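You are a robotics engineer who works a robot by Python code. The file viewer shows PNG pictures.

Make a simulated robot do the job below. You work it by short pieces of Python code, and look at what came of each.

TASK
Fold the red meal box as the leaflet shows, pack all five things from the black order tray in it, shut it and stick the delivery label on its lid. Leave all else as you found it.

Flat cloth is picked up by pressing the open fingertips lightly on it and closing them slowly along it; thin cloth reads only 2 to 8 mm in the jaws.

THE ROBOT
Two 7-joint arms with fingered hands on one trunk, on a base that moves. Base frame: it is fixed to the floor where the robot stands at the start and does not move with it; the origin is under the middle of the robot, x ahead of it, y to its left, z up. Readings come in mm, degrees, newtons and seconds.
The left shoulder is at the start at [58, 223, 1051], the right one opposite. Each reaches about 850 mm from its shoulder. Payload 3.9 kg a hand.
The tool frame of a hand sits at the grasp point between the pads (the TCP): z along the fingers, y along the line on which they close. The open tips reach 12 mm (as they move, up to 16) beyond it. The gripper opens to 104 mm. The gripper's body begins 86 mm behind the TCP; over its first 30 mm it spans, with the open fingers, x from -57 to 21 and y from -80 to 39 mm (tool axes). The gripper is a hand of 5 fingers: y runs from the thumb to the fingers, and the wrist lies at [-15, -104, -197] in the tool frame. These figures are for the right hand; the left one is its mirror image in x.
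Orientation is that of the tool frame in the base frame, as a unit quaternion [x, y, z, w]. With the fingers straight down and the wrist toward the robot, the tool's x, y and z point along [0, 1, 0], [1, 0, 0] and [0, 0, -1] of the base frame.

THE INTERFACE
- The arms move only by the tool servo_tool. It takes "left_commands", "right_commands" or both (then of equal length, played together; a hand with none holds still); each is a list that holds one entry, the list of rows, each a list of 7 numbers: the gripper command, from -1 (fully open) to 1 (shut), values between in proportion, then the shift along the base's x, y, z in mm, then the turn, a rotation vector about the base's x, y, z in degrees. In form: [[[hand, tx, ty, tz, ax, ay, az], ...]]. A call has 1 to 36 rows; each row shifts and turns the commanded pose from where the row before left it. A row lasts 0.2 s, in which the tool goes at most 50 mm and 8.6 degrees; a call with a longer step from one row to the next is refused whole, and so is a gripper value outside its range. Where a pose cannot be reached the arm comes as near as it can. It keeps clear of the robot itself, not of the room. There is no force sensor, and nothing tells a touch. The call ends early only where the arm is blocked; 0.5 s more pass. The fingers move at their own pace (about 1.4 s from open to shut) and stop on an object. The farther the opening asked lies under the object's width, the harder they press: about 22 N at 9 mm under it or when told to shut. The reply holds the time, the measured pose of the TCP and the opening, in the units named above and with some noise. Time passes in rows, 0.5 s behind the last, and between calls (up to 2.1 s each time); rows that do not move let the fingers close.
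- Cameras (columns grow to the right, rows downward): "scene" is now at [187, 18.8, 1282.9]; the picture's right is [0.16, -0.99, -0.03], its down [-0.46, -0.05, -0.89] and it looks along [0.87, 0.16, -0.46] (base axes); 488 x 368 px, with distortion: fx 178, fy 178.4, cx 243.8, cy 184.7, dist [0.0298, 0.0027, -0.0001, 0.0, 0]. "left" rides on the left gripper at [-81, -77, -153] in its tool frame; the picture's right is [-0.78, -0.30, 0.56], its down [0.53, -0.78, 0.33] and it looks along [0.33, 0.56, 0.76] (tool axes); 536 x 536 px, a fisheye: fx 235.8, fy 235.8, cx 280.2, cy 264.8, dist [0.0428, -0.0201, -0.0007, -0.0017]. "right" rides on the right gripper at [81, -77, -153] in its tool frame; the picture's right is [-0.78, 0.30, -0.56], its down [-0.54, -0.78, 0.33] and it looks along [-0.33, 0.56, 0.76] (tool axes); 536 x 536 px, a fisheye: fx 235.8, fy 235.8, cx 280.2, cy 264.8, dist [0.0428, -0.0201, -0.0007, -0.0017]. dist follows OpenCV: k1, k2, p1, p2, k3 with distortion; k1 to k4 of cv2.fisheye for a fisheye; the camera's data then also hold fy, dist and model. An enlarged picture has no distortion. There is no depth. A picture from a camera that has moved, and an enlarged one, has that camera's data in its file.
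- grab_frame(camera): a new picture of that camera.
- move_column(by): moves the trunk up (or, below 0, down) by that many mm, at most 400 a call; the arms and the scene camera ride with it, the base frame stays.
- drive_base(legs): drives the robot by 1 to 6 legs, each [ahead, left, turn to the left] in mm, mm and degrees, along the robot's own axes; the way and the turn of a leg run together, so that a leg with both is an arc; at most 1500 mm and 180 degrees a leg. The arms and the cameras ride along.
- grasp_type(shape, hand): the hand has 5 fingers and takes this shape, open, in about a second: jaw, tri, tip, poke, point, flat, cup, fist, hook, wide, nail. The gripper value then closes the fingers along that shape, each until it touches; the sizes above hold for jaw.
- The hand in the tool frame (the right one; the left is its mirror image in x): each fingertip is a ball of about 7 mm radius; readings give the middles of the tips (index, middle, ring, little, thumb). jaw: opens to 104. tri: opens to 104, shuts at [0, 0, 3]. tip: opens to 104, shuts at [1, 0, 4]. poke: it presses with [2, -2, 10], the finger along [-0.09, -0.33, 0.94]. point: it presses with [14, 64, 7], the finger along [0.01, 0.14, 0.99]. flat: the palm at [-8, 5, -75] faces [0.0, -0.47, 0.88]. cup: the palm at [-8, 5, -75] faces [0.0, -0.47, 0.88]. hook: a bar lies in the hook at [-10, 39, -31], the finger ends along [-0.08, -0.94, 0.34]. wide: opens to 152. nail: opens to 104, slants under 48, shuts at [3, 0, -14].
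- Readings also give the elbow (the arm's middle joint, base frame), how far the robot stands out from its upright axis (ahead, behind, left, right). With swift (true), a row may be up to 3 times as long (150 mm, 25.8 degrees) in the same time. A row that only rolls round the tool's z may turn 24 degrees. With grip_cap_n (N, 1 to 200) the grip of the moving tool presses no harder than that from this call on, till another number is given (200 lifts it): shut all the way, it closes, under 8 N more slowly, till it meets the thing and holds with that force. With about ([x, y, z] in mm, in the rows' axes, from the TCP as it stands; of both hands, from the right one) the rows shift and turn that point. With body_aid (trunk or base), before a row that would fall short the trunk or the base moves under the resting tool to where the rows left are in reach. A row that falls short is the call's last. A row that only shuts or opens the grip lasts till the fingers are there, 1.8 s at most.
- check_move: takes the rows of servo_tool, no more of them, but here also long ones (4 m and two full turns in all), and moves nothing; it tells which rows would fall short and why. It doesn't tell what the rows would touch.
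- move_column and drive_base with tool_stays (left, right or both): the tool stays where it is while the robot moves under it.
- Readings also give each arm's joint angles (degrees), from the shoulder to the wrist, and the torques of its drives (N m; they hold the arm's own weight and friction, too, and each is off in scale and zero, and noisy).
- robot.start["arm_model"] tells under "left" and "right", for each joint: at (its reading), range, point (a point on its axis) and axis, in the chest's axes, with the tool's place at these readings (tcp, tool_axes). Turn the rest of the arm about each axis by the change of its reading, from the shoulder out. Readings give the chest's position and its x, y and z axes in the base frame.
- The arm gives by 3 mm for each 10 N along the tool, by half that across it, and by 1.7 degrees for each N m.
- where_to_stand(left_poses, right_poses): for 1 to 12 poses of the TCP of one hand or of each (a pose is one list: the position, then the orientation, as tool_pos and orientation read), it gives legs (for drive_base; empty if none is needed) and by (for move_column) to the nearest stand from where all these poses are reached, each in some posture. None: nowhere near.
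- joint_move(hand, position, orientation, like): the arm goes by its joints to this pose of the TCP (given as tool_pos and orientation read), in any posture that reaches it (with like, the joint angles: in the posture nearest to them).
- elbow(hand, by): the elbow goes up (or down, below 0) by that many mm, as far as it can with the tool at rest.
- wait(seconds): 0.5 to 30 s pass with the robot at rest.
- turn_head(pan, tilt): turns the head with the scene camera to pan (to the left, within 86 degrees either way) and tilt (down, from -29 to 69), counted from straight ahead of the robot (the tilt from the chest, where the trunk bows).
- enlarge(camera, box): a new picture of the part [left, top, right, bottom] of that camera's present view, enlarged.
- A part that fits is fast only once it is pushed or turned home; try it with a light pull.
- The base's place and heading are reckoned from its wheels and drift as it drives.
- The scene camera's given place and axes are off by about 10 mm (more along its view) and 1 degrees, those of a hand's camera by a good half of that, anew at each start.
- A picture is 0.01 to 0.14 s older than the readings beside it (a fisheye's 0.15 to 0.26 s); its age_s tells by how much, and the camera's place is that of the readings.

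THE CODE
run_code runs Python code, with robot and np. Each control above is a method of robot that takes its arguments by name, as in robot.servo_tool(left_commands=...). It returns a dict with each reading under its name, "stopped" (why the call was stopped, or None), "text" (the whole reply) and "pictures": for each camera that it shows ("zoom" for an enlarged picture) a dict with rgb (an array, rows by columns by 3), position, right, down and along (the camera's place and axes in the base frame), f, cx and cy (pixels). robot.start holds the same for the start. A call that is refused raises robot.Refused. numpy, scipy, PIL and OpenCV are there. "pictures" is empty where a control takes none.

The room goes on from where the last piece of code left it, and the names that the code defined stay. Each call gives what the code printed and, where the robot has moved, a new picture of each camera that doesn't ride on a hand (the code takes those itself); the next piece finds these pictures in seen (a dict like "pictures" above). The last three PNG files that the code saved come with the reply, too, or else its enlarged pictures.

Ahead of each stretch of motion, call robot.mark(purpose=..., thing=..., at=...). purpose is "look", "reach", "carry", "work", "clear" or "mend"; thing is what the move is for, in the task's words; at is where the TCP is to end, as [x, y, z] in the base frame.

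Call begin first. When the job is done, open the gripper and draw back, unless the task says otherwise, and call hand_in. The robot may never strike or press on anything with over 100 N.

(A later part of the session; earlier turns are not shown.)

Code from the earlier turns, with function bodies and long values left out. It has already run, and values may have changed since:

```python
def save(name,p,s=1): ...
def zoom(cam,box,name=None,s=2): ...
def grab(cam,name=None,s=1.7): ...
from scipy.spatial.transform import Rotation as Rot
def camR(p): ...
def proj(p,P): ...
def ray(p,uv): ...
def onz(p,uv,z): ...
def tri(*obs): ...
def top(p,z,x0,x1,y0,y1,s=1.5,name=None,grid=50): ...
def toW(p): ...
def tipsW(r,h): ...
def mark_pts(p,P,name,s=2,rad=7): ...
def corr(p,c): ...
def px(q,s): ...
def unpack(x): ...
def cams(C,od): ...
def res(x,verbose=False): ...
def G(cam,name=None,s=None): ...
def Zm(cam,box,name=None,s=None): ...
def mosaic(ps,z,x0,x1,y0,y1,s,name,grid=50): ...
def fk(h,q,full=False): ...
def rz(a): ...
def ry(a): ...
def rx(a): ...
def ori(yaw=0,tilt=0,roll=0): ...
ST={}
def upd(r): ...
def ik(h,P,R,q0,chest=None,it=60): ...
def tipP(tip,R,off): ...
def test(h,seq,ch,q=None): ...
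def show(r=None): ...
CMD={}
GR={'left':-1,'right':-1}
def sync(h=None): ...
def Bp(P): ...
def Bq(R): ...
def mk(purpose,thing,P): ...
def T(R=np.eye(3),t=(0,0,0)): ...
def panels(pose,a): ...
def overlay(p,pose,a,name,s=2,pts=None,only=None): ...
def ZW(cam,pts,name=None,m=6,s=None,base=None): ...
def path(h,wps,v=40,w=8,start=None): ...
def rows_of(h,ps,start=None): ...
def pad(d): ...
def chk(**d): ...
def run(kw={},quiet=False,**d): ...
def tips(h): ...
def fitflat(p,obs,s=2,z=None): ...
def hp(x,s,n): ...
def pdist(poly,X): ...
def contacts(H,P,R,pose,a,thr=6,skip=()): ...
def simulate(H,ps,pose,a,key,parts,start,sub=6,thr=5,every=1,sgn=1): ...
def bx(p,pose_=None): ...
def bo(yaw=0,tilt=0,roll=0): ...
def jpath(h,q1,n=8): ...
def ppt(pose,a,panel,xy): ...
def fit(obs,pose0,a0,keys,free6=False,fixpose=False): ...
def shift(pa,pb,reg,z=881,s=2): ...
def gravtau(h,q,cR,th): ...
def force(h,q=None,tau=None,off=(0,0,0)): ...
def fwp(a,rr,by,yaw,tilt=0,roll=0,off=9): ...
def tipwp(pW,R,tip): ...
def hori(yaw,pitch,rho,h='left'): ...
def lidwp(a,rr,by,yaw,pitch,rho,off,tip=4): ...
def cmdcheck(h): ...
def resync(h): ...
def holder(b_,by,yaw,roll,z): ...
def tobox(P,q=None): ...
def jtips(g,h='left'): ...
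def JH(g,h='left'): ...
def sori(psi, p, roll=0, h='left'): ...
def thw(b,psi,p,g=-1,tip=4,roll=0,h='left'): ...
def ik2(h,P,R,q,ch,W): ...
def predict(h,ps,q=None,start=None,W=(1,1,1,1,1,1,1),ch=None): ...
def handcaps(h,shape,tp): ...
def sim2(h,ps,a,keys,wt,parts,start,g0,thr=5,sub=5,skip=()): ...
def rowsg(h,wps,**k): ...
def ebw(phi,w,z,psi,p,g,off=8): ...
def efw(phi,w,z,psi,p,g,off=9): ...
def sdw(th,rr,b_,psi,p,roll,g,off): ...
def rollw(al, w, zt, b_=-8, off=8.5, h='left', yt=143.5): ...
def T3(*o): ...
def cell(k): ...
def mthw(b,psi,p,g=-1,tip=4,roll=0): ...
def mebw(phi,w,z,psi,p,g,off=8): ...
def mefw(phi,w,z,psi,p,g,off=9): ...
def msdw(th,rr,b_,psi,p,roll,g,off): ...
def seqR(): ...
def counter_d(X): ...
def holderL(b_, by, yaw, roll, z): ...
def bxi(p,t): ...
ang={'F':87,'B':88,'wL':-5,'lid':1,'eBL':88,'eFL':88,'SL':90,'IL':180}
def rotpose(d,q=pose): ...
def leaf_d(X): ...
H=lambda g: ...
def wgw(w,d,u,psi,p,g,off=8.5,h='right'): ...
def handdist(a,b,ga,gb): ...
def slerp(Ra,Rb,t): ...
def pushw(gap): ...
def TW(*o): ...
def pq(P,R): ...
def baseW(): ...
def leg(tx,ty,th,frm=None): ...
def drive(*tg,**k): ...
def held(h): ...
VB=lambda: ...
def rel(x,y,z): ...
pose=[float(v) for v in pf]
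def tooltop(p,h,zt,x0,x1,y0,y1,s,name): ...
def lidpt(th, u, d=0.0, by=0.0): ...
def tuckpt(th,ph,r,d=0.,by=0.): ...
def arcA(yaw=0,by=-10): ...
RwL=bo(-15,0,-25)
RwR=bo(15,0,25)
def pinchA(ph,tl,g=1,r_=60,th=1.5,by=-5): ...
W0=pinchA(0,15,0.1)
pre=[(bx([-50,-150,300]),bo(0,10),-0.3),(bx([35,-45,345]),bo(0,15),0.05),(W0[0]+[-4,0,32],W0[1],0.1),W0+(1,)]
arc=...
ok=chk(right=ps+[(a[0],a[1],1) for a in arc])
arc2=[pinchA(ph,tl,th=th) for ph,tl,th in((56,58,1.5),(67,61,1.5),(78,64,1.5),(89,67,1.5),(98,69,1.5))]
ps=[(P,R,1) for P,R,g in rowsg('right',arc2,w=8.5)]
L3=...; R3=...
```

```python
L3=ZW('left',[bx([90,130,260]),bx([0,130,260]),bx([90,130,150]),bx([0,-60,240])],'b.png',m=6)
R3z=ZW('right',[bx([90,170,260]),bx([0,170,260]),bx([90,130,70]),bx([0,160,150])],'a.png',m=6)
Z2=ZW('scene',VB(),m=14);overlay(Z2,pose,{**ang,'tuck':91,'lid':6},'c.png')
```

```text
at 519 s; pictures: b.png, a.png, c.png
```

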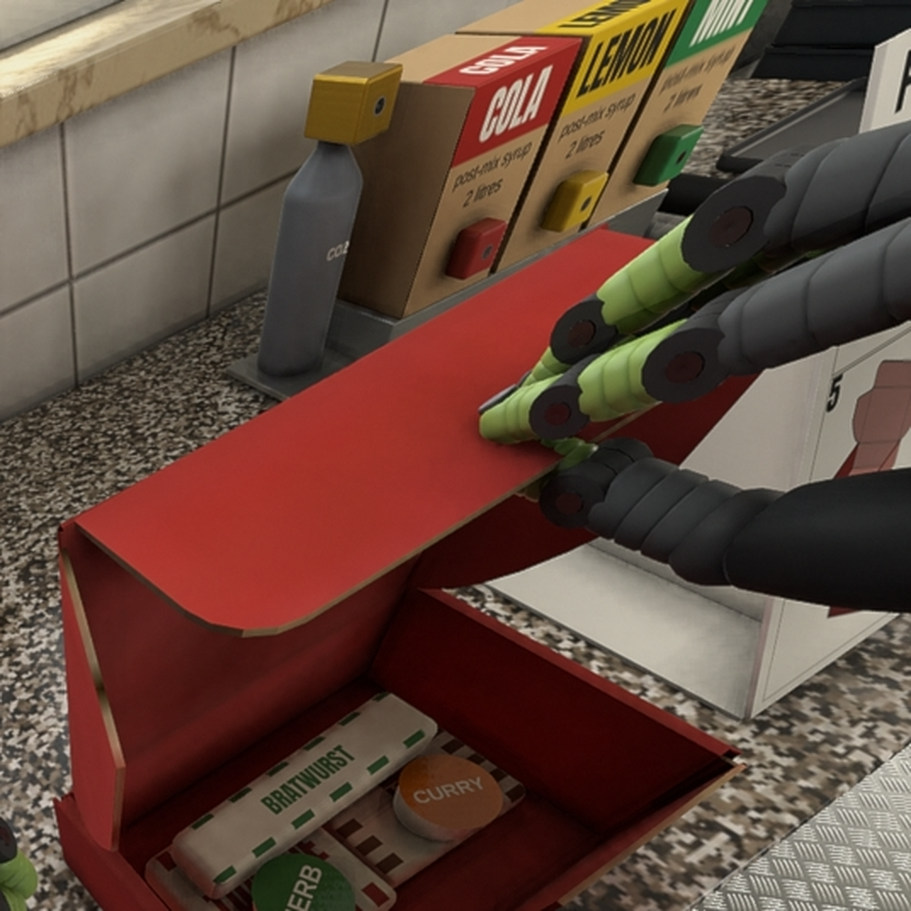

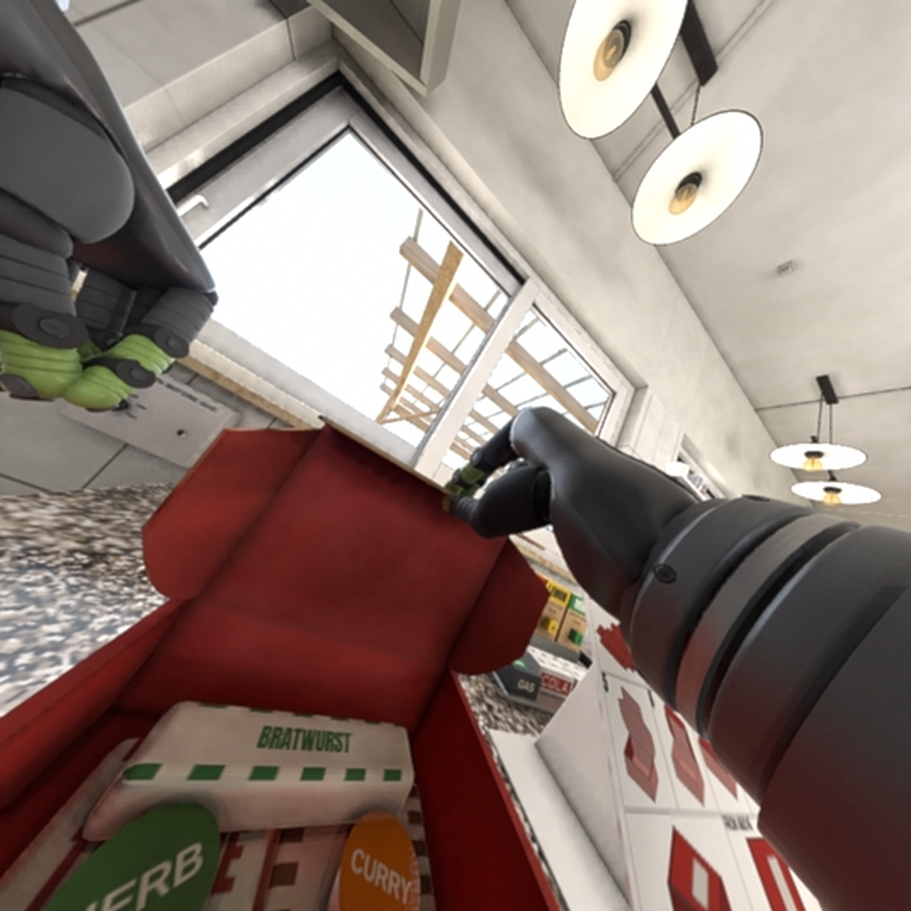

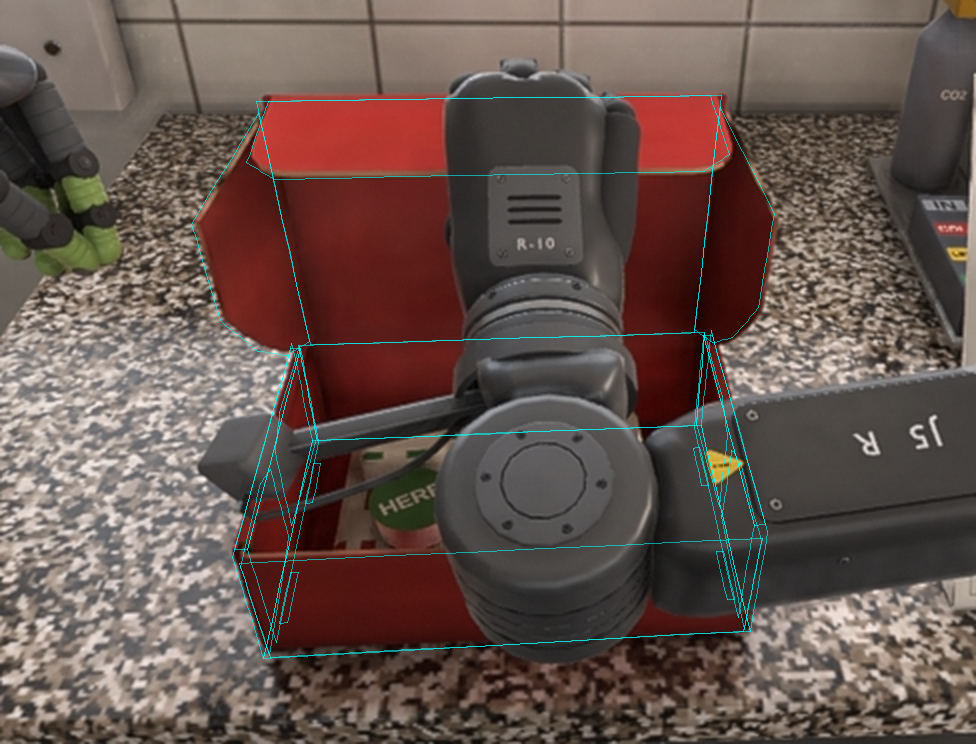

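```python
LV=[[520,140,880],[720,140,1160],[720,60,1160],[520,60,880],[760,140,880]]
Zl=ZW('scene',LV,'a.png',m=8);Ll=ZW('left',LV,'b.png',m=8)
```

```text
at 519 s; pictures: a.png, b.png
```

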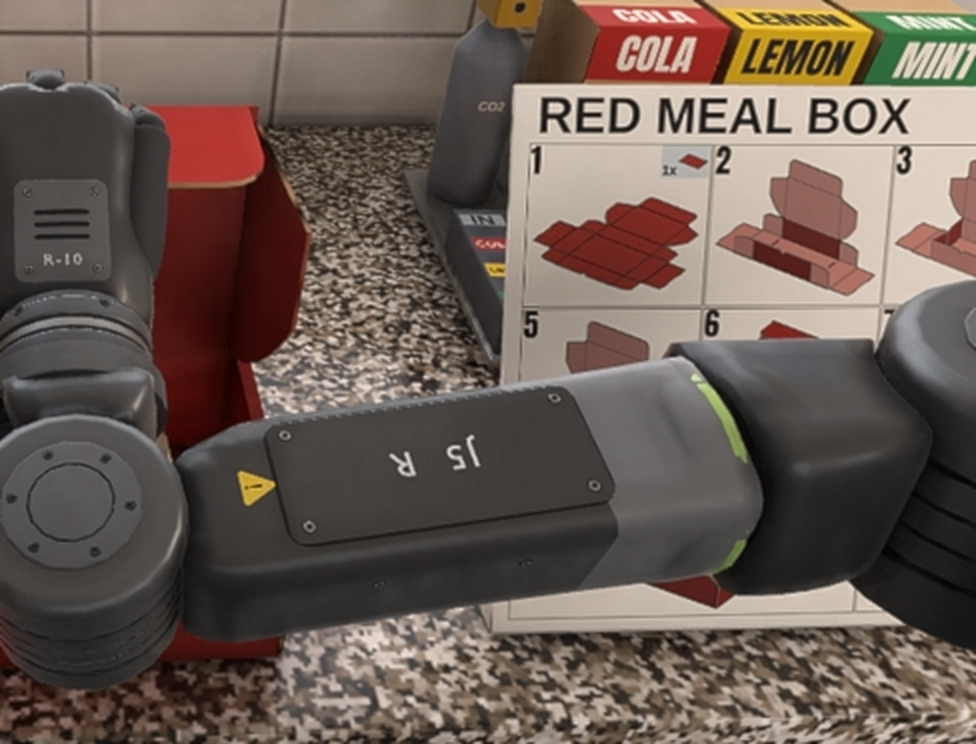

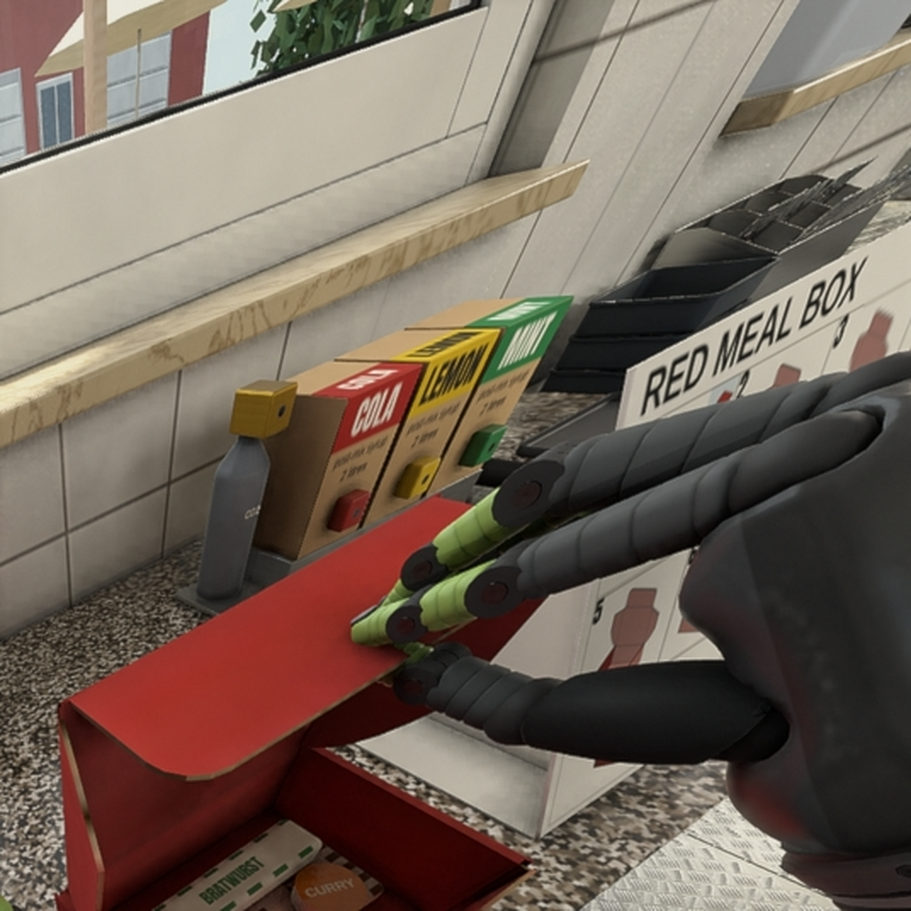

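```python
La,_=TW((Zl,2,(494,631)),(Ll,1.7,(540,840)));Lb_,rr=TW((Zl,2,(514,86)),(Ll,1.7,(633,369)));print(La,Lb_,_,rr,np.round(tobox(La)),np.round(tobox(Lb_)))
def leaf_d(X):
    a=La;b=Lb_;t=np.clip((X-a)@(b-a)/((b-a)@(b-a)),0,1)[:,None];Q=a+(b-a)*t;Q[:,1]=np.minimum(X[:,1],Q[:,1]);return np.linalg.norm(X-Q,axis=1)
def leafgap(P,R,g,h='right'):
    Hh=JH(g,h);return round(float((leaf_d(P+Hh[0]@R.T)-Hh[1]).min()))
def wingtip(h,th,w,u=125,d=42,off=8.5,R=None):
    s=1 if h=='left' else -1;R=R if R is not None else (RwL if s>0 else RwR);c,sn=np.cos(np.radians(w)),np.sin(np.radians(w))
    b=lidpt(th,u,d*sn-off*c,s*(123+d*c+off*sn));return (tipP(bx(b),R,jtips(1,h)[0]),R,1)
RwL=bo(-15,0,-22);RwR=bo(15,0,22)
a0={**ang,'tuck':68,'lid':4}
for th,w in((2,55),(2,70),(3,85),(6,96),(15,97),(25,97),(35,97),(45,97),(57,96)):
    a={**a0,'lid':th+2,'wL':max(w,68),'wR':max(w,74)};A=wingtip('left',th,w);B=wingtip('right',th,w)
    print(th,w,np.round(tobox(B[0])),contacts(JH(1),A[0],A[1],pose,a,7),contacts(H(1),B[0],B[1],pose,a,7),leafgap(*B),handdist(A,B,1,1))
```

```text
[553.4 102.7 888.4] [ 706.3  114.9 1145. ] [1.7, 1.7] [0.2, 0.2] [ -82. -253.    4.] [  71. -260.  260.]
2 55 [  50. -163.  204.] [] [] 16 283
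2 70 [  43. -154.  204.] [('wL', 'idx', 0.5), ('wL', 'thumb', 4.1)] [('wR', 'idx', 3.4)] 25 265
3 85 [  37. -144.  203.] [('wL', 'idx', 0.5)] [('wR', 'idx', 0.5)] 36 245
6 96 [  29. -136.  200.] [('wL', 'idx', 0.5)] [('wR', 'idx', 0.5)] 45 229
15 97 [  11. -135.  190.] [('wL', 'idx', 0.5), ('lid', 'idx', 6.2)] [('wR', 'idx', 0.5), ('lid', 'idx', 6.2)] 49 227
25 97 [  -7. -135.  176.] [('wL', 'idx', 0.5), ('lid', 'idx', 3.3)] [('wR', 'idx', 0.5), ('lid', 'idx', 3.3)] 51 227
35 97 [ -22. -135.  158.] [('wL', 'idx', 0.2), ('lid', 'idx', 1.7)] [('wR', 'idx', 0.2), ('lid', 'idx', 1.7)] 52 227
45 97 [ -34. -135.  139.] [('wL', 'idx', 0.0), ('lid', 'idx', 0.9)] [('wR', 'idx', 0.0), ('lid', 'idx', 0.9)] 51 227
57 96 [ -44. -136.  113.] [('wL', 'idx', 0.5), ('lid', 'idx', 1.3)] [('wR', 'idx', 0.5), ('lid', 'idx', 1.3)] 48 229
at 519 s; pictures: none, as the robot has not moved
```

```python
RwL=bo(-12,3,-22);RwR=bo(12,3,22)
A1=pinchA(108,75)
preL=wingtip('left',2,58);preR=wingtip('right',2,62)
Rout=[(A1[0]+[0,0,6],A1[1],-0.5,1),(bx([-25,-10,262]),bo(0,68),-0.6,1),(bx([-55,-90,255]),slerp(bo(0,68),RwR,.4),0.3),(bx([-40,-175,222]),slerp(bo(0,68),RwR,.8),1),(bx([10,-172,208]),RwR,1),preR+(1,)]
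ps=[(A1[0],A1[1],1),(A1[0],A1[1],1),(A1[0],A1[1],-0.5)]
sv=CMD['right'],GR['right'];CMD['right']=A1[:2];GR['right']=-0.5
pr=rowsg('right',Rout,v=42,w=8.4);fine=rowsg('right',Rout,v=8,w=2)
CMD['right'],GR['right']=sv
a0={**ang,'tuck':68,'lid':4}
print([(i,c) for i,(P,R,g) in enumerate(fine) for c in contacts(H(g),P,R,pose,a0,6)]);print(min(leafgap(*p_) for p_ in fine),len(pr))
pr=ps+pr;pl=rowsg('left',[(None,None,1,len(pr)-3),preL+(3,)])
for q,e,pts in predict('right',pr)[::3]: print(np.round(q),round(e,1),np.round(pts[3]),np.round(pts[5]),np.round(leaf_d(np.linspace(pts[3],pts[5],9)).min()))
ok=chk(left=pl,right=pr)
```

```text
[(0, ('tuck', 'lit', 2.9)), (0, ('tuck', 'idx', 3.4)), (0, ('tuck', 'mid', 5.9)), (1, ('tuck', 'idx', 5.4)), (1, ('tuck', 'lit', 5.7))]
17 14
[  92.   19. -100.  109.  -27.  -94.   99.] 0.0 [ 434.   22. 1115.] [ 415.  320. 1064.] 216.0
[ 92.  19. -99. 109. -27. -94.  98.] 0.0 [ 434.   22. 1118.] [ 415.  320. 1070.] 218.0
[ 96.  26. -89. 126.  -6. -98.  89.] 0.0 [ 426.  -16. 1142.] [ 357.  279. 1147.] 239.0
[ 98.  43. -75. 132.  26. -84.  85.] 0.0 [ 386. -106. 1153.] [ 364.  190. 1214.] 279.0
[ 98.  57. -70. 121.  59. -67.  67.] 0.0 [ 337. -166. 1150.] [ 431.  105. 1249.] 290.0
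[ 97.  49. -70.  93.  87. -68.  41.] 0.0 [ 367. -133. 1151.] [ 554.   76. 1264.] 193.0
every row is in reach
left fingertips at the last pose, as now bent (base frame): [[511.0, 644.0, 1088.0], [507.0, 660.0, 1082.0], [505.0, 677.0, 1077.0], [505.0, 696.0, 1084.0], [504.0, 650.0, 1087.0]]
right fingertips at the last pose, as now bent (base frame): [[607.0, 356.0, 1087.0], [617.0, 343.0, 1082.0], [624.0, 327.0, 1079.0], [636.0, 314.0, 1084.0], [599.0, 345.0, 1085.0]]
at 519 s; pictures: scene
```

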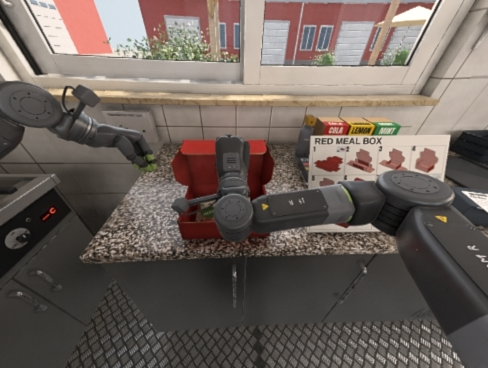

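```python
r=run(right=pr[:2],quiet=True);print(np.round(tobox(tips('right')),1),force('right'))
mk('reach','lid wings',preR[0])
r=run(left=pl[2:],right=pr[2:])
Z2=ZW('scene',VB(),m=14);overlay(Z2,pose,a0,'a.png')
L3=G('left');overlay(L3,pose,a0,'b.png',1.8);R3=G('right');overlay(R3,pose,a0,'c.png',1.8)
```

```text
[[ 26.9   3.2 239. ]
 [ 26.5 -14.2 240.8]
 [ 22.3 -31.6 240.2]
 [ 11.9 -46.5 244.4]
 [ 23.   -2.4 226.2]] (array([  7.5,  -0. , -16.5]), array([ 0.7, -0.1, -0.6,  0. ,  0.6, -0.2,  0.1]))
left t=525.6 P=[ 631.   528.4 1088.3] open=0.0 jaw q=[92, 42, -62, 83, 83, -71, 35] elb=[ 279.  751. 1130.] dP=[-0.6 -0.8 -0.2] dR=[ 0.   0.2 -0.1]
right t=525.6 P=[ 670.1  212.  1087.9] open=0.2 jaw q=[97, 43, -70, 85, 85, -67, 38] elb=[ 387. -107. 1147.] dP=[ 1.1 -0.2 -0.5] dR=[0.2 0.2 0.2]
at 526 s; pictures: scene, a.png, b.png, c.png
```

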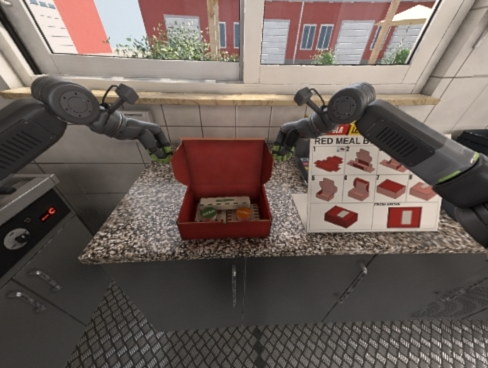

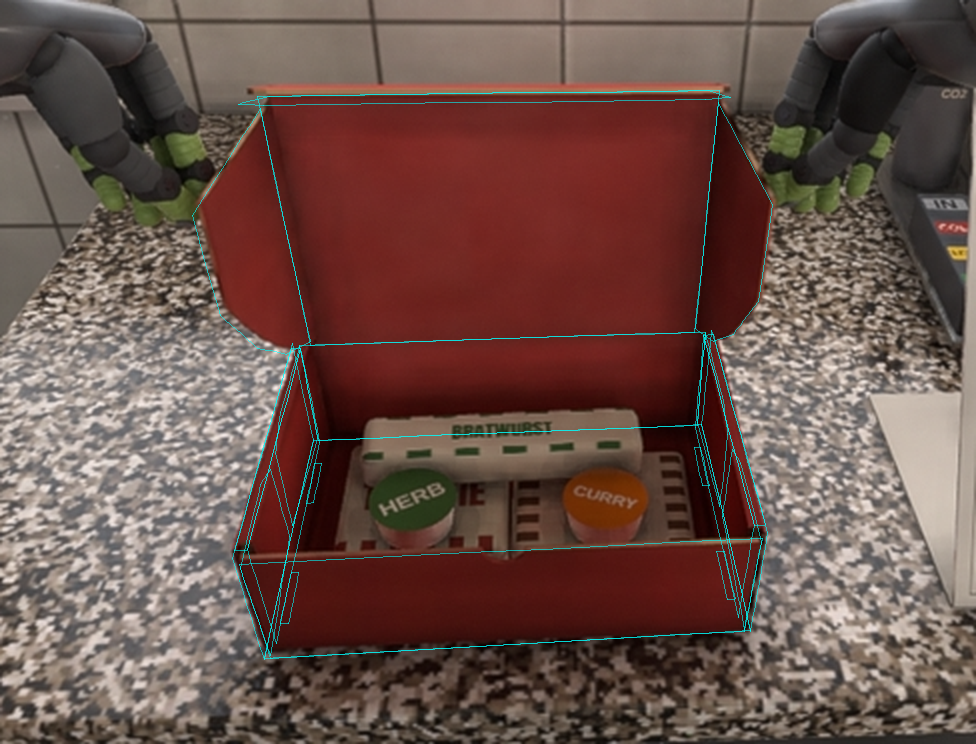

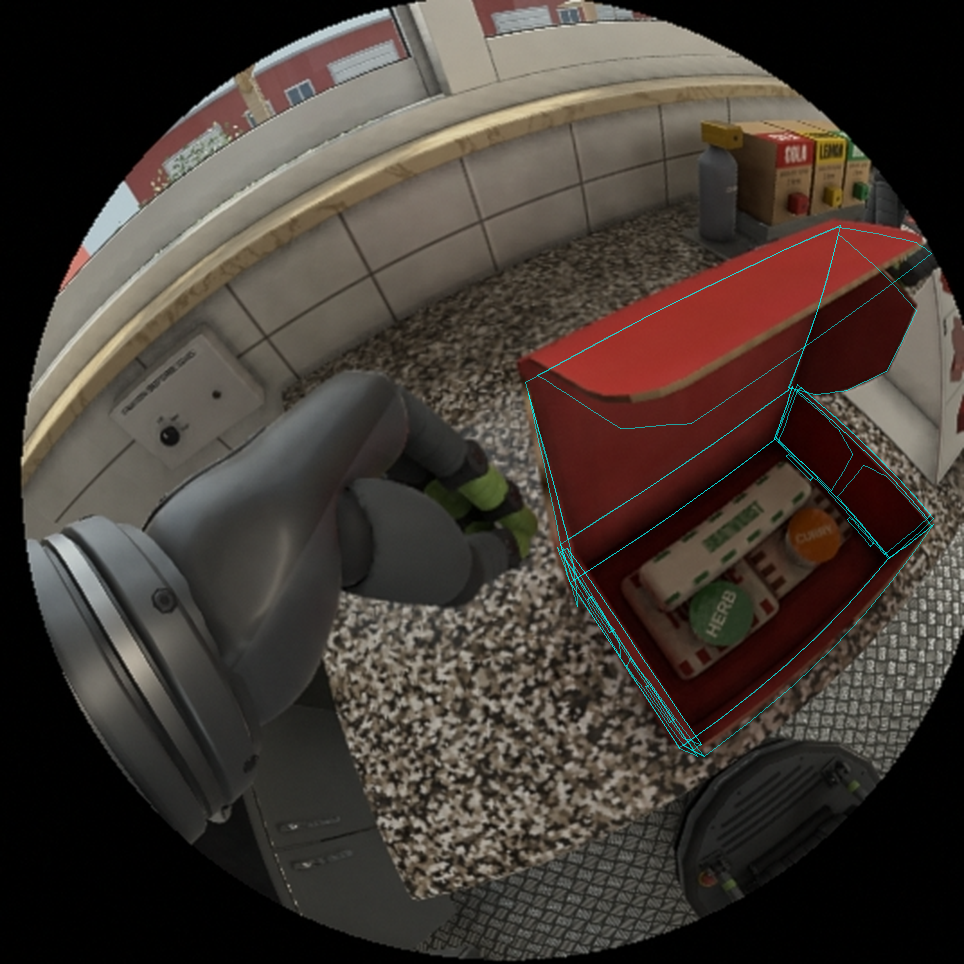

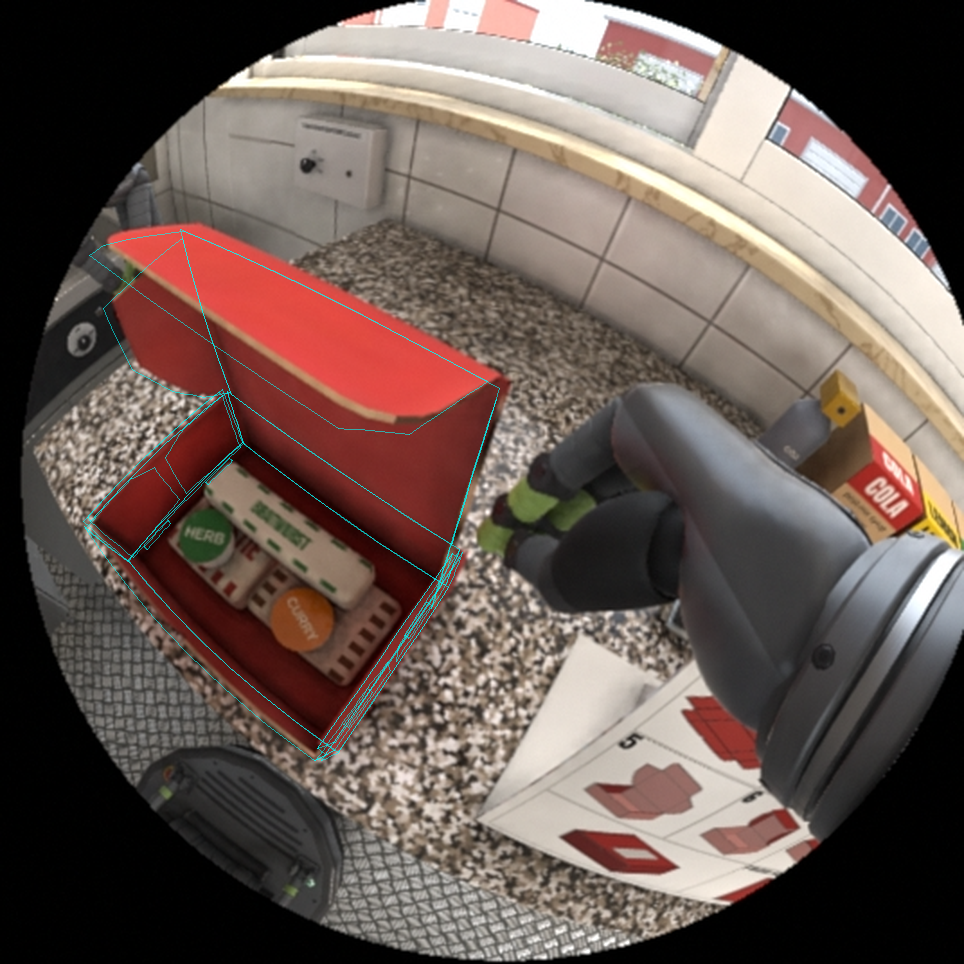

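```python
def wpose(h,th,w):
    s=1 if h=='left' else -1;return wingtip(h,th,w,R=bo(-12*s,3+0.55*max(th-2,0),-22*s))
seq=[(2,72),(2,88),(4,101),(9,102),(14,102)]
pl=[wpose('left',*s) for s in seq];pr=[wpose('right',*s) for s in seq]
seq2=[(21,102),(28,102),(36,102),(44,101),(52,100),(58,99)]
print([contacts(H(1),*wpose('right',th,w)[:2],pose,{**a0,'lid':th+2,'wR':w,'tuck':64},6) for th,w in seq2])
if chk(left=pl+[wpose('left',*s) for s in seq2],right=pr+[wpose('right',*s) for s in seq2]):
    mk('work','lid wings',wpose('right',58,99)[0])
    r=run(left=pl,right=pr);print(force('left'),force('right'),np.round(tobox(tips('left')),1)[0],np.round(tobox(tips('right')),1)[0])
    a1={**a0,'lid':16,'wL':97,'wR':97,'tuck':64}
    Z2=ZW('scene',VB(),m=8);overlay(Z2,pose,a1,'a.png')
    L3=ZW('left',[bx([90,123,80]),bx([20,123,80]),bx([0,123,200]),bx([60,123,240])],'b.png',m=10);R3=ZW('right',[bx([90,-123,80]),bx([20,-123,80]),bx([0,-123,200]),bx([60,-123,240])],'c.png',m=10)
```

```text
[[('wR', 'idx', 0.5)], [('wR', 'idx', 0.5)], [('wR', 'idx', 0.5)], [('wR', 'idx', 0.5)], [('wR', 'idx', 0.5)], [('wR', 'idx', 0.5)]]
every row is in reach
left fingertips at the last pose, as now bent (base frame): [[433.0, 587.0, 992.0], [428.0, 602.0, 985.0], [426.0, 619.0, 981.0], [419.0, 637.0, 987.0], [426.0, 592.0, 988.0]]
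right fingertips at the last pose, as now bent (base frame): [[511.0, 352.0, 992.0], [522.0, 337.0, 985.0], [530.0, 322.0, 982.0], [535.0, 304.0, 987.0], [517.0, 343.0, 991.0]]
left t=527.8 P=[ 598.3  494.3 1075.4] open=0.0 jaw q=[90, 48, -64, 101, 73, -66, 51] elb=[ 258.  771. 1119.] dP=[-0.6 -0.5  0.7] dR=[-0.1  0.2  0.3]
right t=527.8 P=[ 631.8  233.6 1074.5] open=0.2 jaw q=[96, 48, -72, 102, 75, -62, 54] elb=[ 377. -129. 1140.] dP=[ 0.8 -2.  -0.2] dR=[-0.1  0.  -0. ]
(array([-1.1,  0.1, -0.5]), array([ 0.3,  0.1, -0.4,  0.1, -0.1,  0.2,  0. ])) (array([ 1.3, -1.1, -2.8]), array([ 0.2,  0.1, -0.3, -0.2,  0.5,  0.4, -0.1])) [ 13.5 121.8 190.6] [  11.7 -123.2  191.1]
at 528 s; pictures: scene, a.png, b.png, c.png
```

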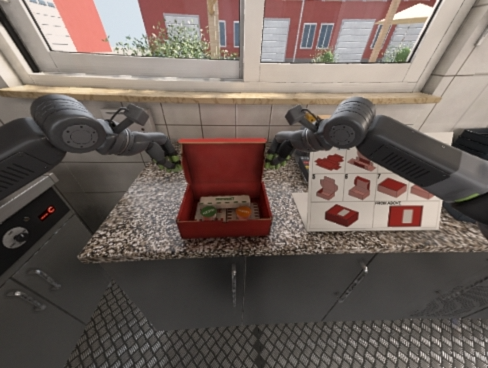

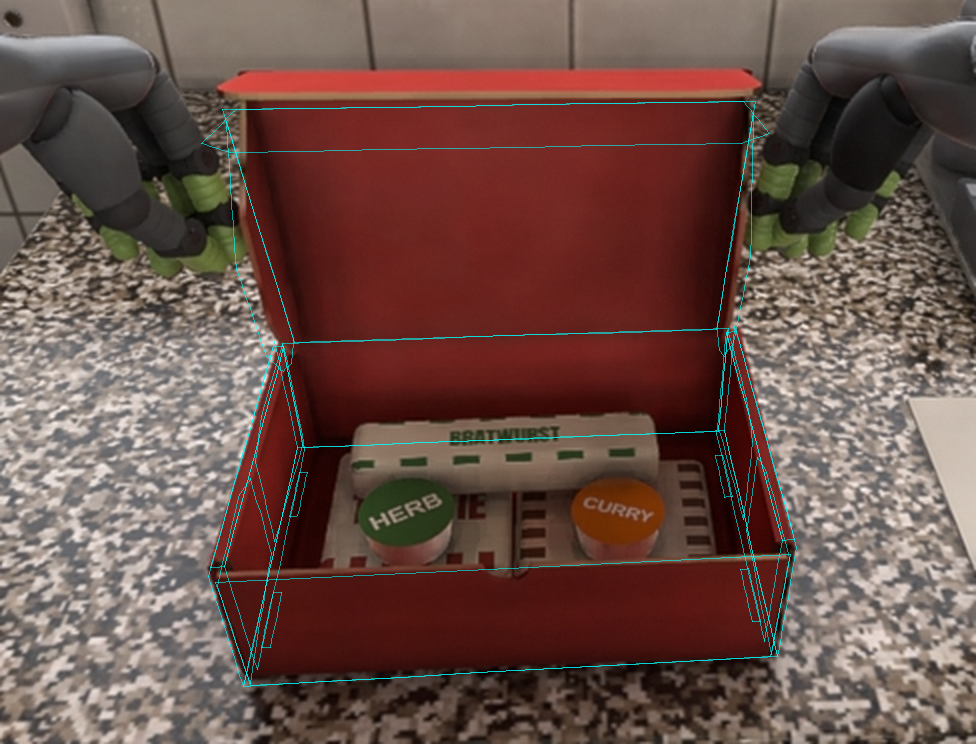

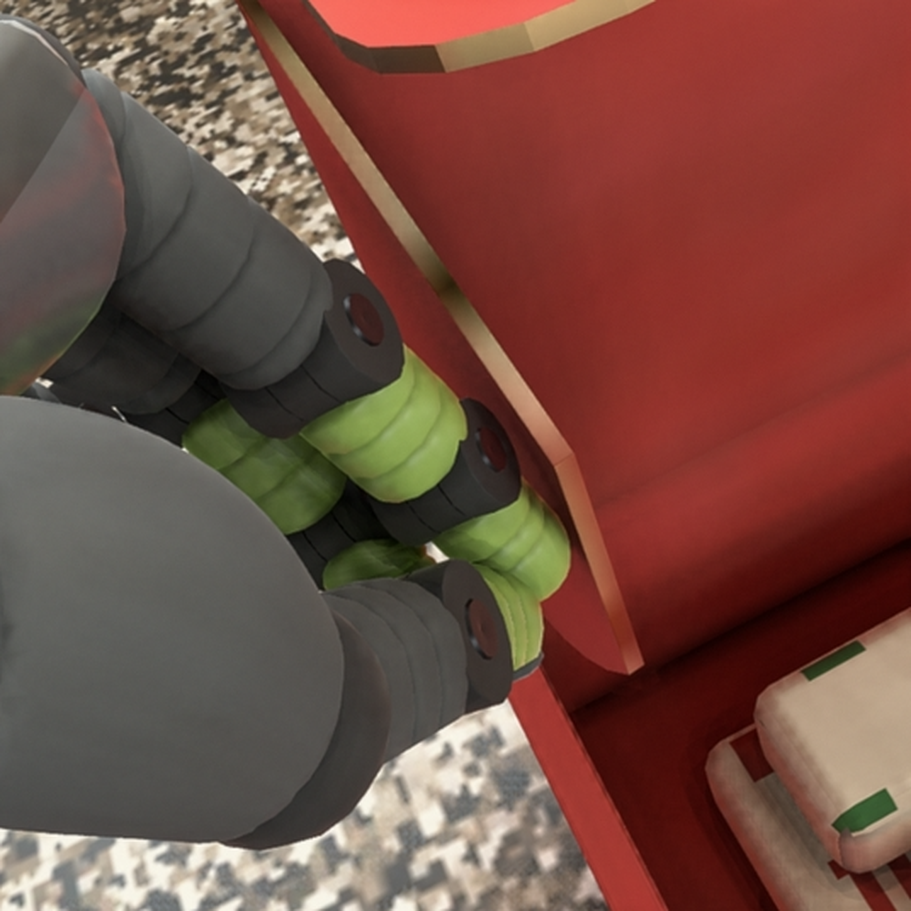

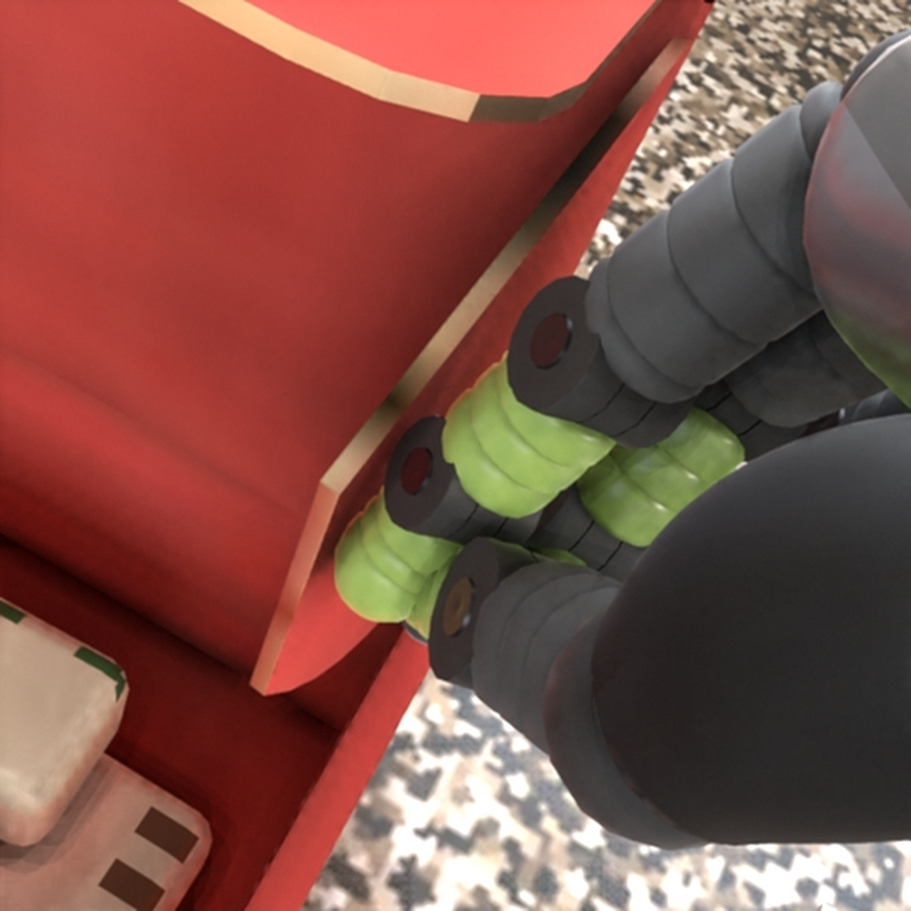

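```python
obs=[(L3,1.7,(568,456),'wL',(137,70)),(L3,1.7,(635,671),'wL',(75,70)),(R3,1.7,(327,487),'wR',(137,-70)),(R3,1.7,(259,692),'wR',(75,-70)),(Z2,2,(240,72),'lid',(169,123)),(Z2,2,(752,70),'lid',(169,-123)),(L3,1.7,(248,2),'wL',(162,0)),(R3,1.7,(688,38),'wR',(162,0))]
_,af=fit(obs,pose,a1,['lid','wL','wR'],fixpose=True)
panels(pose,af)
for h,n in(('left','wL'),('right','wR')):
    T_=panels.fr[n];print(h,np.round((tips(h)-T_[:3,3])@T_[:3,:3],1)[[0,1,4]].tolist())
overlay(L3,pose,af,'b.png',1.7,pts=tips('left'));overlay(R3,pose,af,'c.png',1.7,pts=tips('right'));overlay(Z2,pose,af,'a.png')
```

```text
pose [603.6 363.8   7.1] {'F': 87.5, 'B': 88.0, 'wL': 97.6, 'lid': 7.3, 'eBL': 88.0, 'eFL': 88.0, 'SL': 90.0, 'IL': 180.0, 'eBR': 89.0, 'eFR': 89.0, 'SR': 90.0, 'IR': 180.0, 'wR': 97.0, 'tuck': 64.0} res [1.7 0.7 2.9 3.5 4.8 2.4 2.6 2.8]
left [[118.2, 64.6, -7.4], [112.2, 61.8, -23.5], [116.8, 67.5, -16.3]]
right [[118.9, -66.2, -8.3], [111.2, -60.9, -25.2], [118.2, -61.1, -17.9]]
at 528 s; pictures: b.png, c.png, a.png
```

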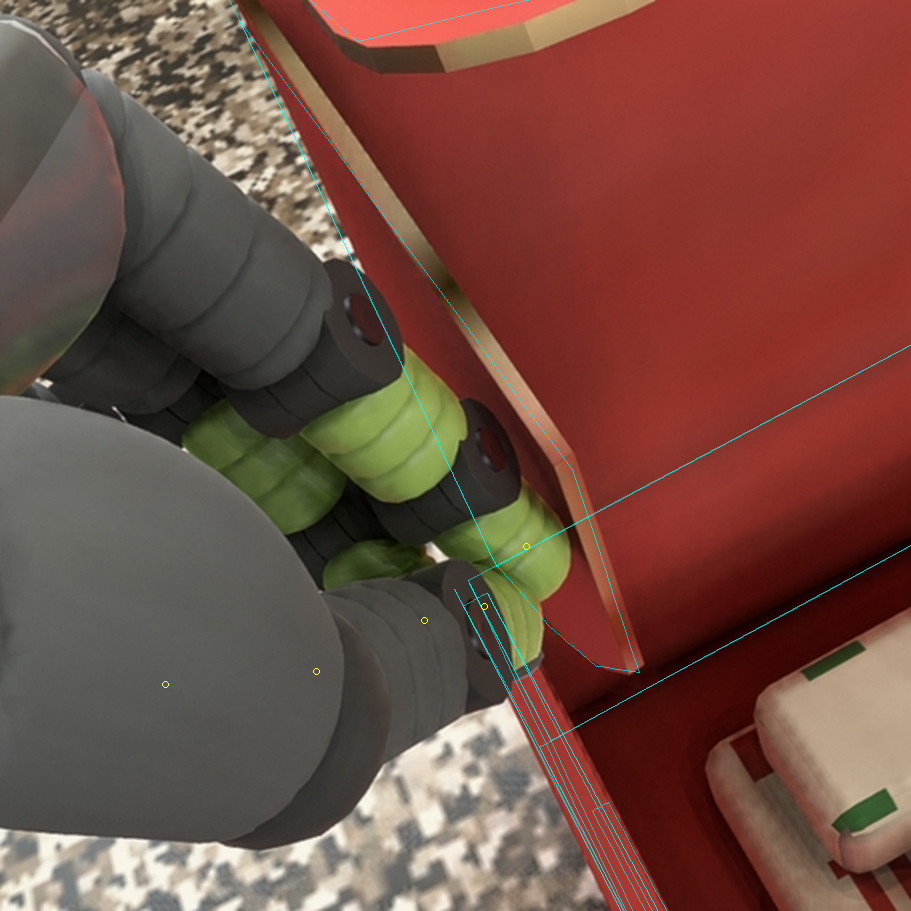

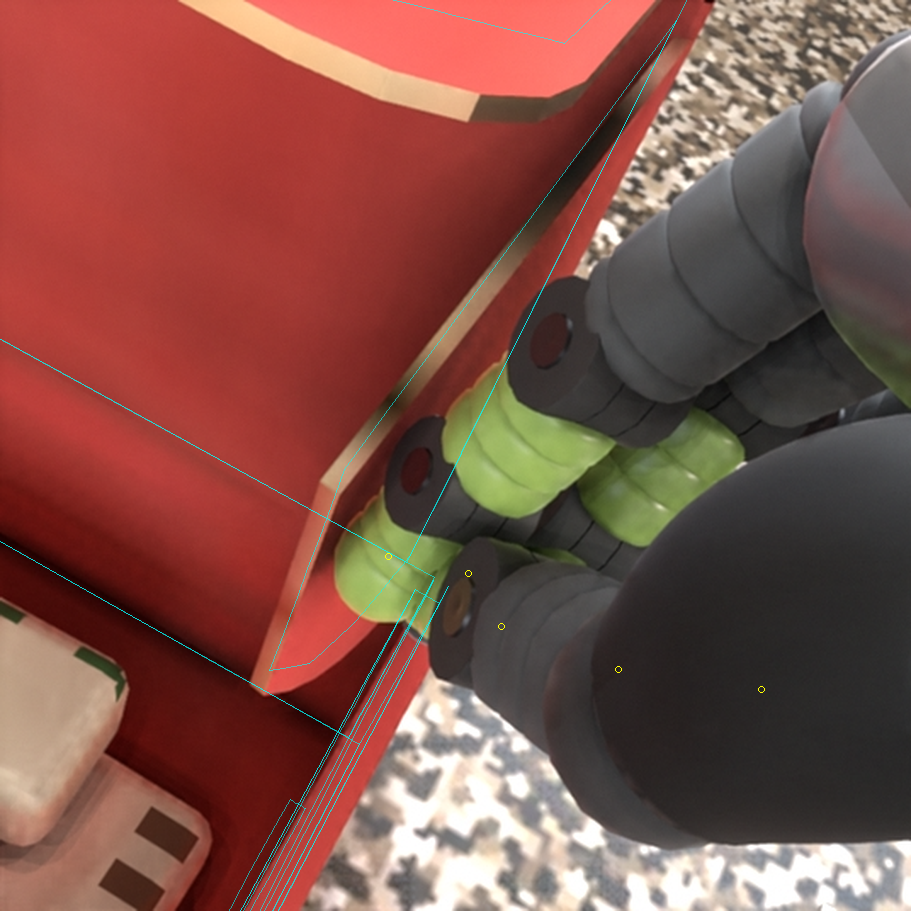

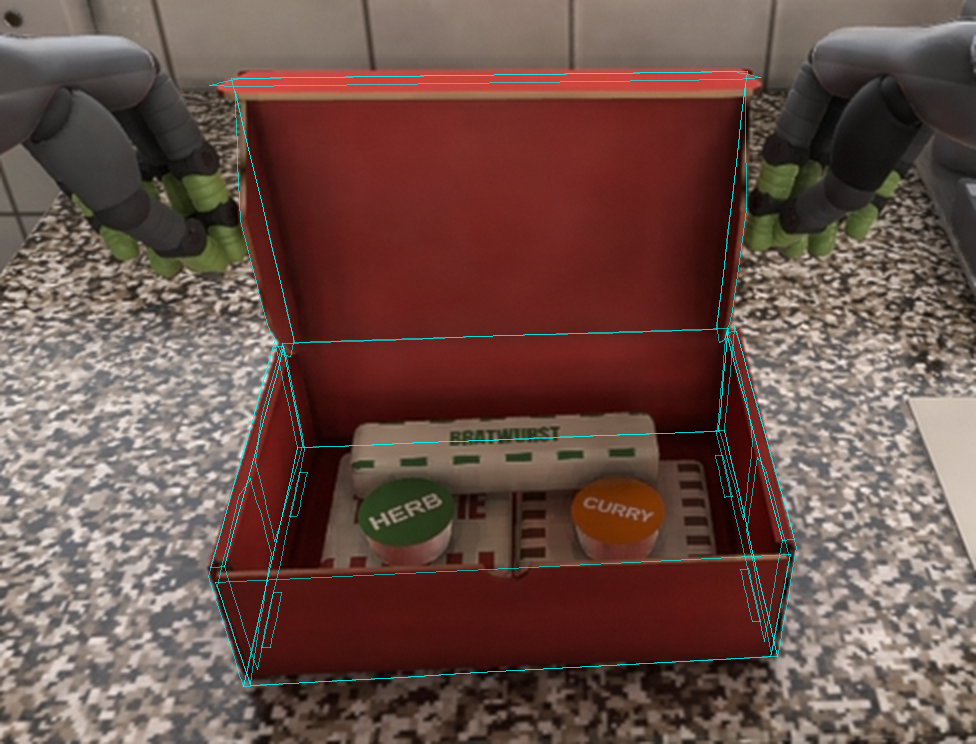

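```python
def wingpt(th,w,u,d,off,s=1):
    c,sn=np.cos(np.radians(w)),np.sin(np.radians(w));return lidpt(th,u,d*sn-off*c,s*(123+d*c+off*sn))
def straddle(th,w,g=-0.8,rho=0,r_=14,ph=67,u=120,d=42):
    jt=jtips(g,'left');T_=wingpt(th,w,u,d,8.5);I_=tuckpt(th,ph,r_,-10)
    v=jt[0]-jt[4];L=np.linalg.norm(v);dx=(I_-T_)[[0,2]];I_[1]=T_[1]-np.sqrt(L*L-dx@dx);c=(I_-T_)/L
    xb=np.cross(c,[0,1,0.]);xb/=np.linalg.norm(xb);xb*=np.sign(xb@[np.cos(np.radians(th)),0,np.sin(np.radians(th))])
    xb=Rot.from_rotvec(c*np.radians(rho)).apply(xb)
    vt=v/L;xt=np.array([1.,0,0]);xt-=vt*(xt@vt);xt/=np.linalg.norm(xt)
    R=rz(pose[2])@np.stack([xb,c,np.cross(xb,c)],1)@np.stack([xt,vt,np.cross(xt,vt)],1).T
    return (tipP(bx(T_),R,jt[4]),R,g)
for rho in(-30,-15,0,15,30):
    for th in(2,50):
        S=straddle(th,97,rho=rho);a={**a0,'lid':th+2,'wL':97,'wR':97,'tuck':67};tp=tobox(S[0]+jtips(S[2])@S[1].T)
        wr=S[0]+S[1]@[15,-104,-197];print(rho,th,'wrist',np.round(tobox(wr)),round(np.linalg.norm(wr-[63,515,1116])),'tips',np.round(tp[:3]-lidpt(th,169)).tolist(),contacts(JH(S[2]),S[0],S[1],pose,a,7),handdist(S,wpose('right',th,99),S[2],1))
```

```text
-30 2 wrist [179. 277. 228.] 700 tips [[-9.0, 47.0, 14.0], [1.0, 41.0, 2.0], [14.0, 37.0, -9.0]] [('lid', 'mid', -6.2), ('tuck', 'mid', -6.2), ('wL', 'thumb', -0.5), ('tuck', 'idx', 2.1), ('lid', 'ring', 5.4)] 158
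-30 50 wrist [ 39. 277. 246.] 560 tips [[-17.0, 47.0, 3.0], [-1.0, 41.0, 2.0], [16.0, 37.0, 4.0]] [('lid', 'mid', -6.2), ('tuck', 'mid', -6.2), ('wL', 'thumb', -0.5), ('tuck', 'idx', 2.0), ('lid', 'ring', 5.4)] 160
-15 2 wrist [145. 292. 264.] 667 tips [[-9.0, 47.0, 14.0], [4.0, 44.0, 4.0], [19.0, 43.0, -5.0]] [('lid', 'mid', -2.7), ('tuck', 'mid', -2.7), ('wL', 'thumb', -0.5), ('tuck', 'idx', 2.1)] 163
-15 50 wrist [-11. 292. 244.] 513 tips [[-17.0, 47.0, 3.0], [-0.0, 44.0, 5.0], [16.0, 43.0, 11.0]] [('lid', 'mid', -2.8), ('tuck', 'mid', -2.8), ('wL', 'thumb', -0.5), ('tuck', 'idx', 2.0)] 167
0 2 wrist [102. 299. 293.] 628 tips [[-9.0, 47.0, 14.0], [6.0, 47.0, 6.0], [22.0, 49.0, 1.0]] [('wL', 'thumb', -0.5), ('lid', 'mid', 0.6), ('tuck', 'mid', 0.6), ('tuck', 'idx', 2.1)] 166
0 50 wrist [-61. 299. 231.] 464 tips [[-17.0, 47.0, 3.0], [-1.0, 47.0, 9.0], [14.0, 49.0, 17.0]] [('wL', 'thumb', -0.5), ('lid', 'mid', 0.6), ('tuck', 'mid', 0.6), ('tuck', 'idx', 2.0)] 170
15 2 wrist [ 54. 296. 313.] 583 tips [[-9.0, 47.0, 14.0], [7.0, 50.0, 9.0], [23.0, 55.0, 8.0]] [('wL', 'thumb', -0.5), ('tuck', 'idx', 2.1), ('lid', 'mid', 3.8), ('tuck', 'mid', 3.8)] 166
15 50 wrist [-108.  296.  209.] 418 tips [[-17.0, 47.0, 3.0], [-2.0, 50.0, 11.0], [10.0, 55.0, 22.0]] [('wL', 'thumb', -0.5), ('tuck', 'idx', 2.0), ('lid', 'mid', 3.7), ('tuck', 'mid', 3.7)] 170
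30 2 wrist [  4. 285. 323.] 535 tips [[-9.0, 47.0, 14.0], [7.0, 53.0, 13.0], [22.0, 60.0, 15.0]] [('wL', 'thumb', -0.5), ('tuck', 'idx', 2.1), ('lid', 'mid', 6.7), ('tuck', 'mid', 6.7)] 166
30 50 wrist [-149.  285.  179.] 379 tips [[-17.0, 47.0, 3.0], [-5.0, 53.0, 14.0], [4.0, 60.0, 26.0]] [('wL', 'thumb', -0.5), ('tuck', 'idx', 2.0), ('lid', 'mid', 6.7), ('tuck', 'mid', 6.7)] 170
at 528 s; pictures: none, as the robot has not moved
```

```python
def SL(th,w=97): return straddle(th,w,rho=17,u=120,d=40)
def SR(th,w=97): return wingtip('right',th,w,u=123,d=38,R=bo(12,3+0.55*max(th-2,0),22))
S0=SL(1.5);ob=lambda v:rz(pose[2])@np.array(v,float)
Rc=CMD['left'][1]
Lw=[(CMD['left'][0]+ob([8,30,6]),Rc,1,1),(S0[0]+ob([-12,108,20]),slerp(Rc,S0[1],.7),0),(S0[0]+ob([0,75,26]),S0[1],-0.8),(S0[0]+ob([0,32,13]),S0[1],-0.8,2),(S0[0]+ob([0,14,6]),S0[1],-0.8,1),S0+(1,)]
pl=rowsg('left',Lw,v=40,w=8.4);n=len(pl)
Rw_=[SR(6,72)+(1,),SR(1.5,64)+(2,),SR(1.5,64)+(n-5,),SR(1.5,79)+(1,),SR(1.5,97)+(1,)]
pr=rowsg('right',Rw_);print(n,len(pr))
ar={**a0,'lid':3.5,'tuck':64,'wL':69,'wR':74}
for i,(P,R,g) in enumerate(pl): print(i,np.round(tobox(P)),round(g,2),contacts(JH(g),P,R,pose,ar,7),handdist((P,R),pr[i],g,1),leafgap(*pr[i]))
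ths=[8,15,22,29,36,43,50]
pl2=[SL(t) for t in ths];pr2=[SR(t) for t in ths]
for q,e,pts in predict('left',pl+pl2)[::2]: print(np.round(q),round(e,1),np.round(pts[3]),np.round(pts[5]))
chk(left=pl+pl2,right=pr+pr2)
```

```text
14 14
0 [ 19. 161. 196.] 1.0 [('wL', 'idx', -2.1), ('wL', 'thumb', 6.4)] 262 28
1 [ 25. 167. 205.] 0.83 [('wL', 'idx', 5.1)] 287 25
2 [ 30. 173. 215.] 0.67 [] 295 21
3 [ 36. 179. 224.] 0.5 [] 298 21
4 [ 41. 185. 233.] 0.33 [] 302 21
5 [ 46. 191. 242.] 0.17 [] 306 21
6 [ 52. 197. 252.] 0.0 [] 311 21
7 [ 56. 186. 254.] -0.27 [] 296 21
8 [ 60. 175. 256.] -0.53 [] 281 21
9 [ 64. 164. 258.] -0.8 [] 266 21
10 [ 64. 142. 251.] -0.8 [] 244 21
11 [ 64. 121. 245.] -0.8 [] 221 21
12 [ 64. 103. 238.] -0.8 [('wL', 'thumb', -7.1), ('tuck', 'idx', 6.8)] 194 31
13 [ 64.  89. 232.] -0.8 [('wL', 'thumb', -10.7), ('tuck', 'idx', 1.3), ('lid', 'mid', 4.6), ('tuck', 'mid', 4.6)] 168 43
[ 89.  50. -63.  98.  77. -65.  45.] 0.1 [ 249.  779. 1117.] [ 474.  617. 1239.]
[ 87.  50. -58.  90.  91. -59.  21.] 0.0 [ 244.  782. 1108.] [ 491.  664. 1239.]
[ 84.  48. -51.  79. 105. -62.  -4.] 0.0 [ 256.  772. 1099.] [ 517.  708. 1239.]
[ 85.  41. -46.  63. 116. -72. -27.] 0.0 [ 282.  750. 1100.] [ 550.  746. 1240.]
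[ 87.  34. -43.  51. 121. -80. -41.] 0.0 [ 312.  718. 1106.] [ 587.  741. 1231.]
[ 87.  28. -43.  46. 122. -82. -47.] 0.1 [ 330.  694. 1106.] [ 610.  716. 1221.]
[ 85.  27. -44.  51. 121. -77. -45.] 0.0 [ 334.  685. 1092.] [ 614.  676. 1207.]
[ 79.  30. -43.  63. 120. -70. -46.] 0.0 [ 318.  701. 1067.] [ 590.  659. 1195.]
[ 70.  37. -39.  82. 118. -60. -53.] 0.0 [ 281.  732. 1030.] [ 536.  653. 1172.]
[ 59.  42. -34.  96. 117. -52. -64.] 0.2 [242. 749. 995.] [ 489.  647. 1137.]
[ 46.  43. -28. 104. 117. -47. -80.] 0.2 [204. 752. 958.] [ 453.  642. 1091.]
every row is in reach
left fingertips at the last pose, as now bent (base frame): [[442.0, 545.0, 1042.0], [453.0, 555.0, 1050.0], [464.0, 564.0, 1062.0], [465.0, 575.0, 1079.0], [446.0, 554.0, 1043.0]]
right fingertips at the last pose, as now bent (base frame): [[521.0, 354.0, 1012.0], [531.0, 338.0, 1005.0], [540.0, 324.0, 1002.0], [546.0, 306.0, 1007.0], [526.0, 345.0, 1011.0]]
at 528 s; pictures: scene
```

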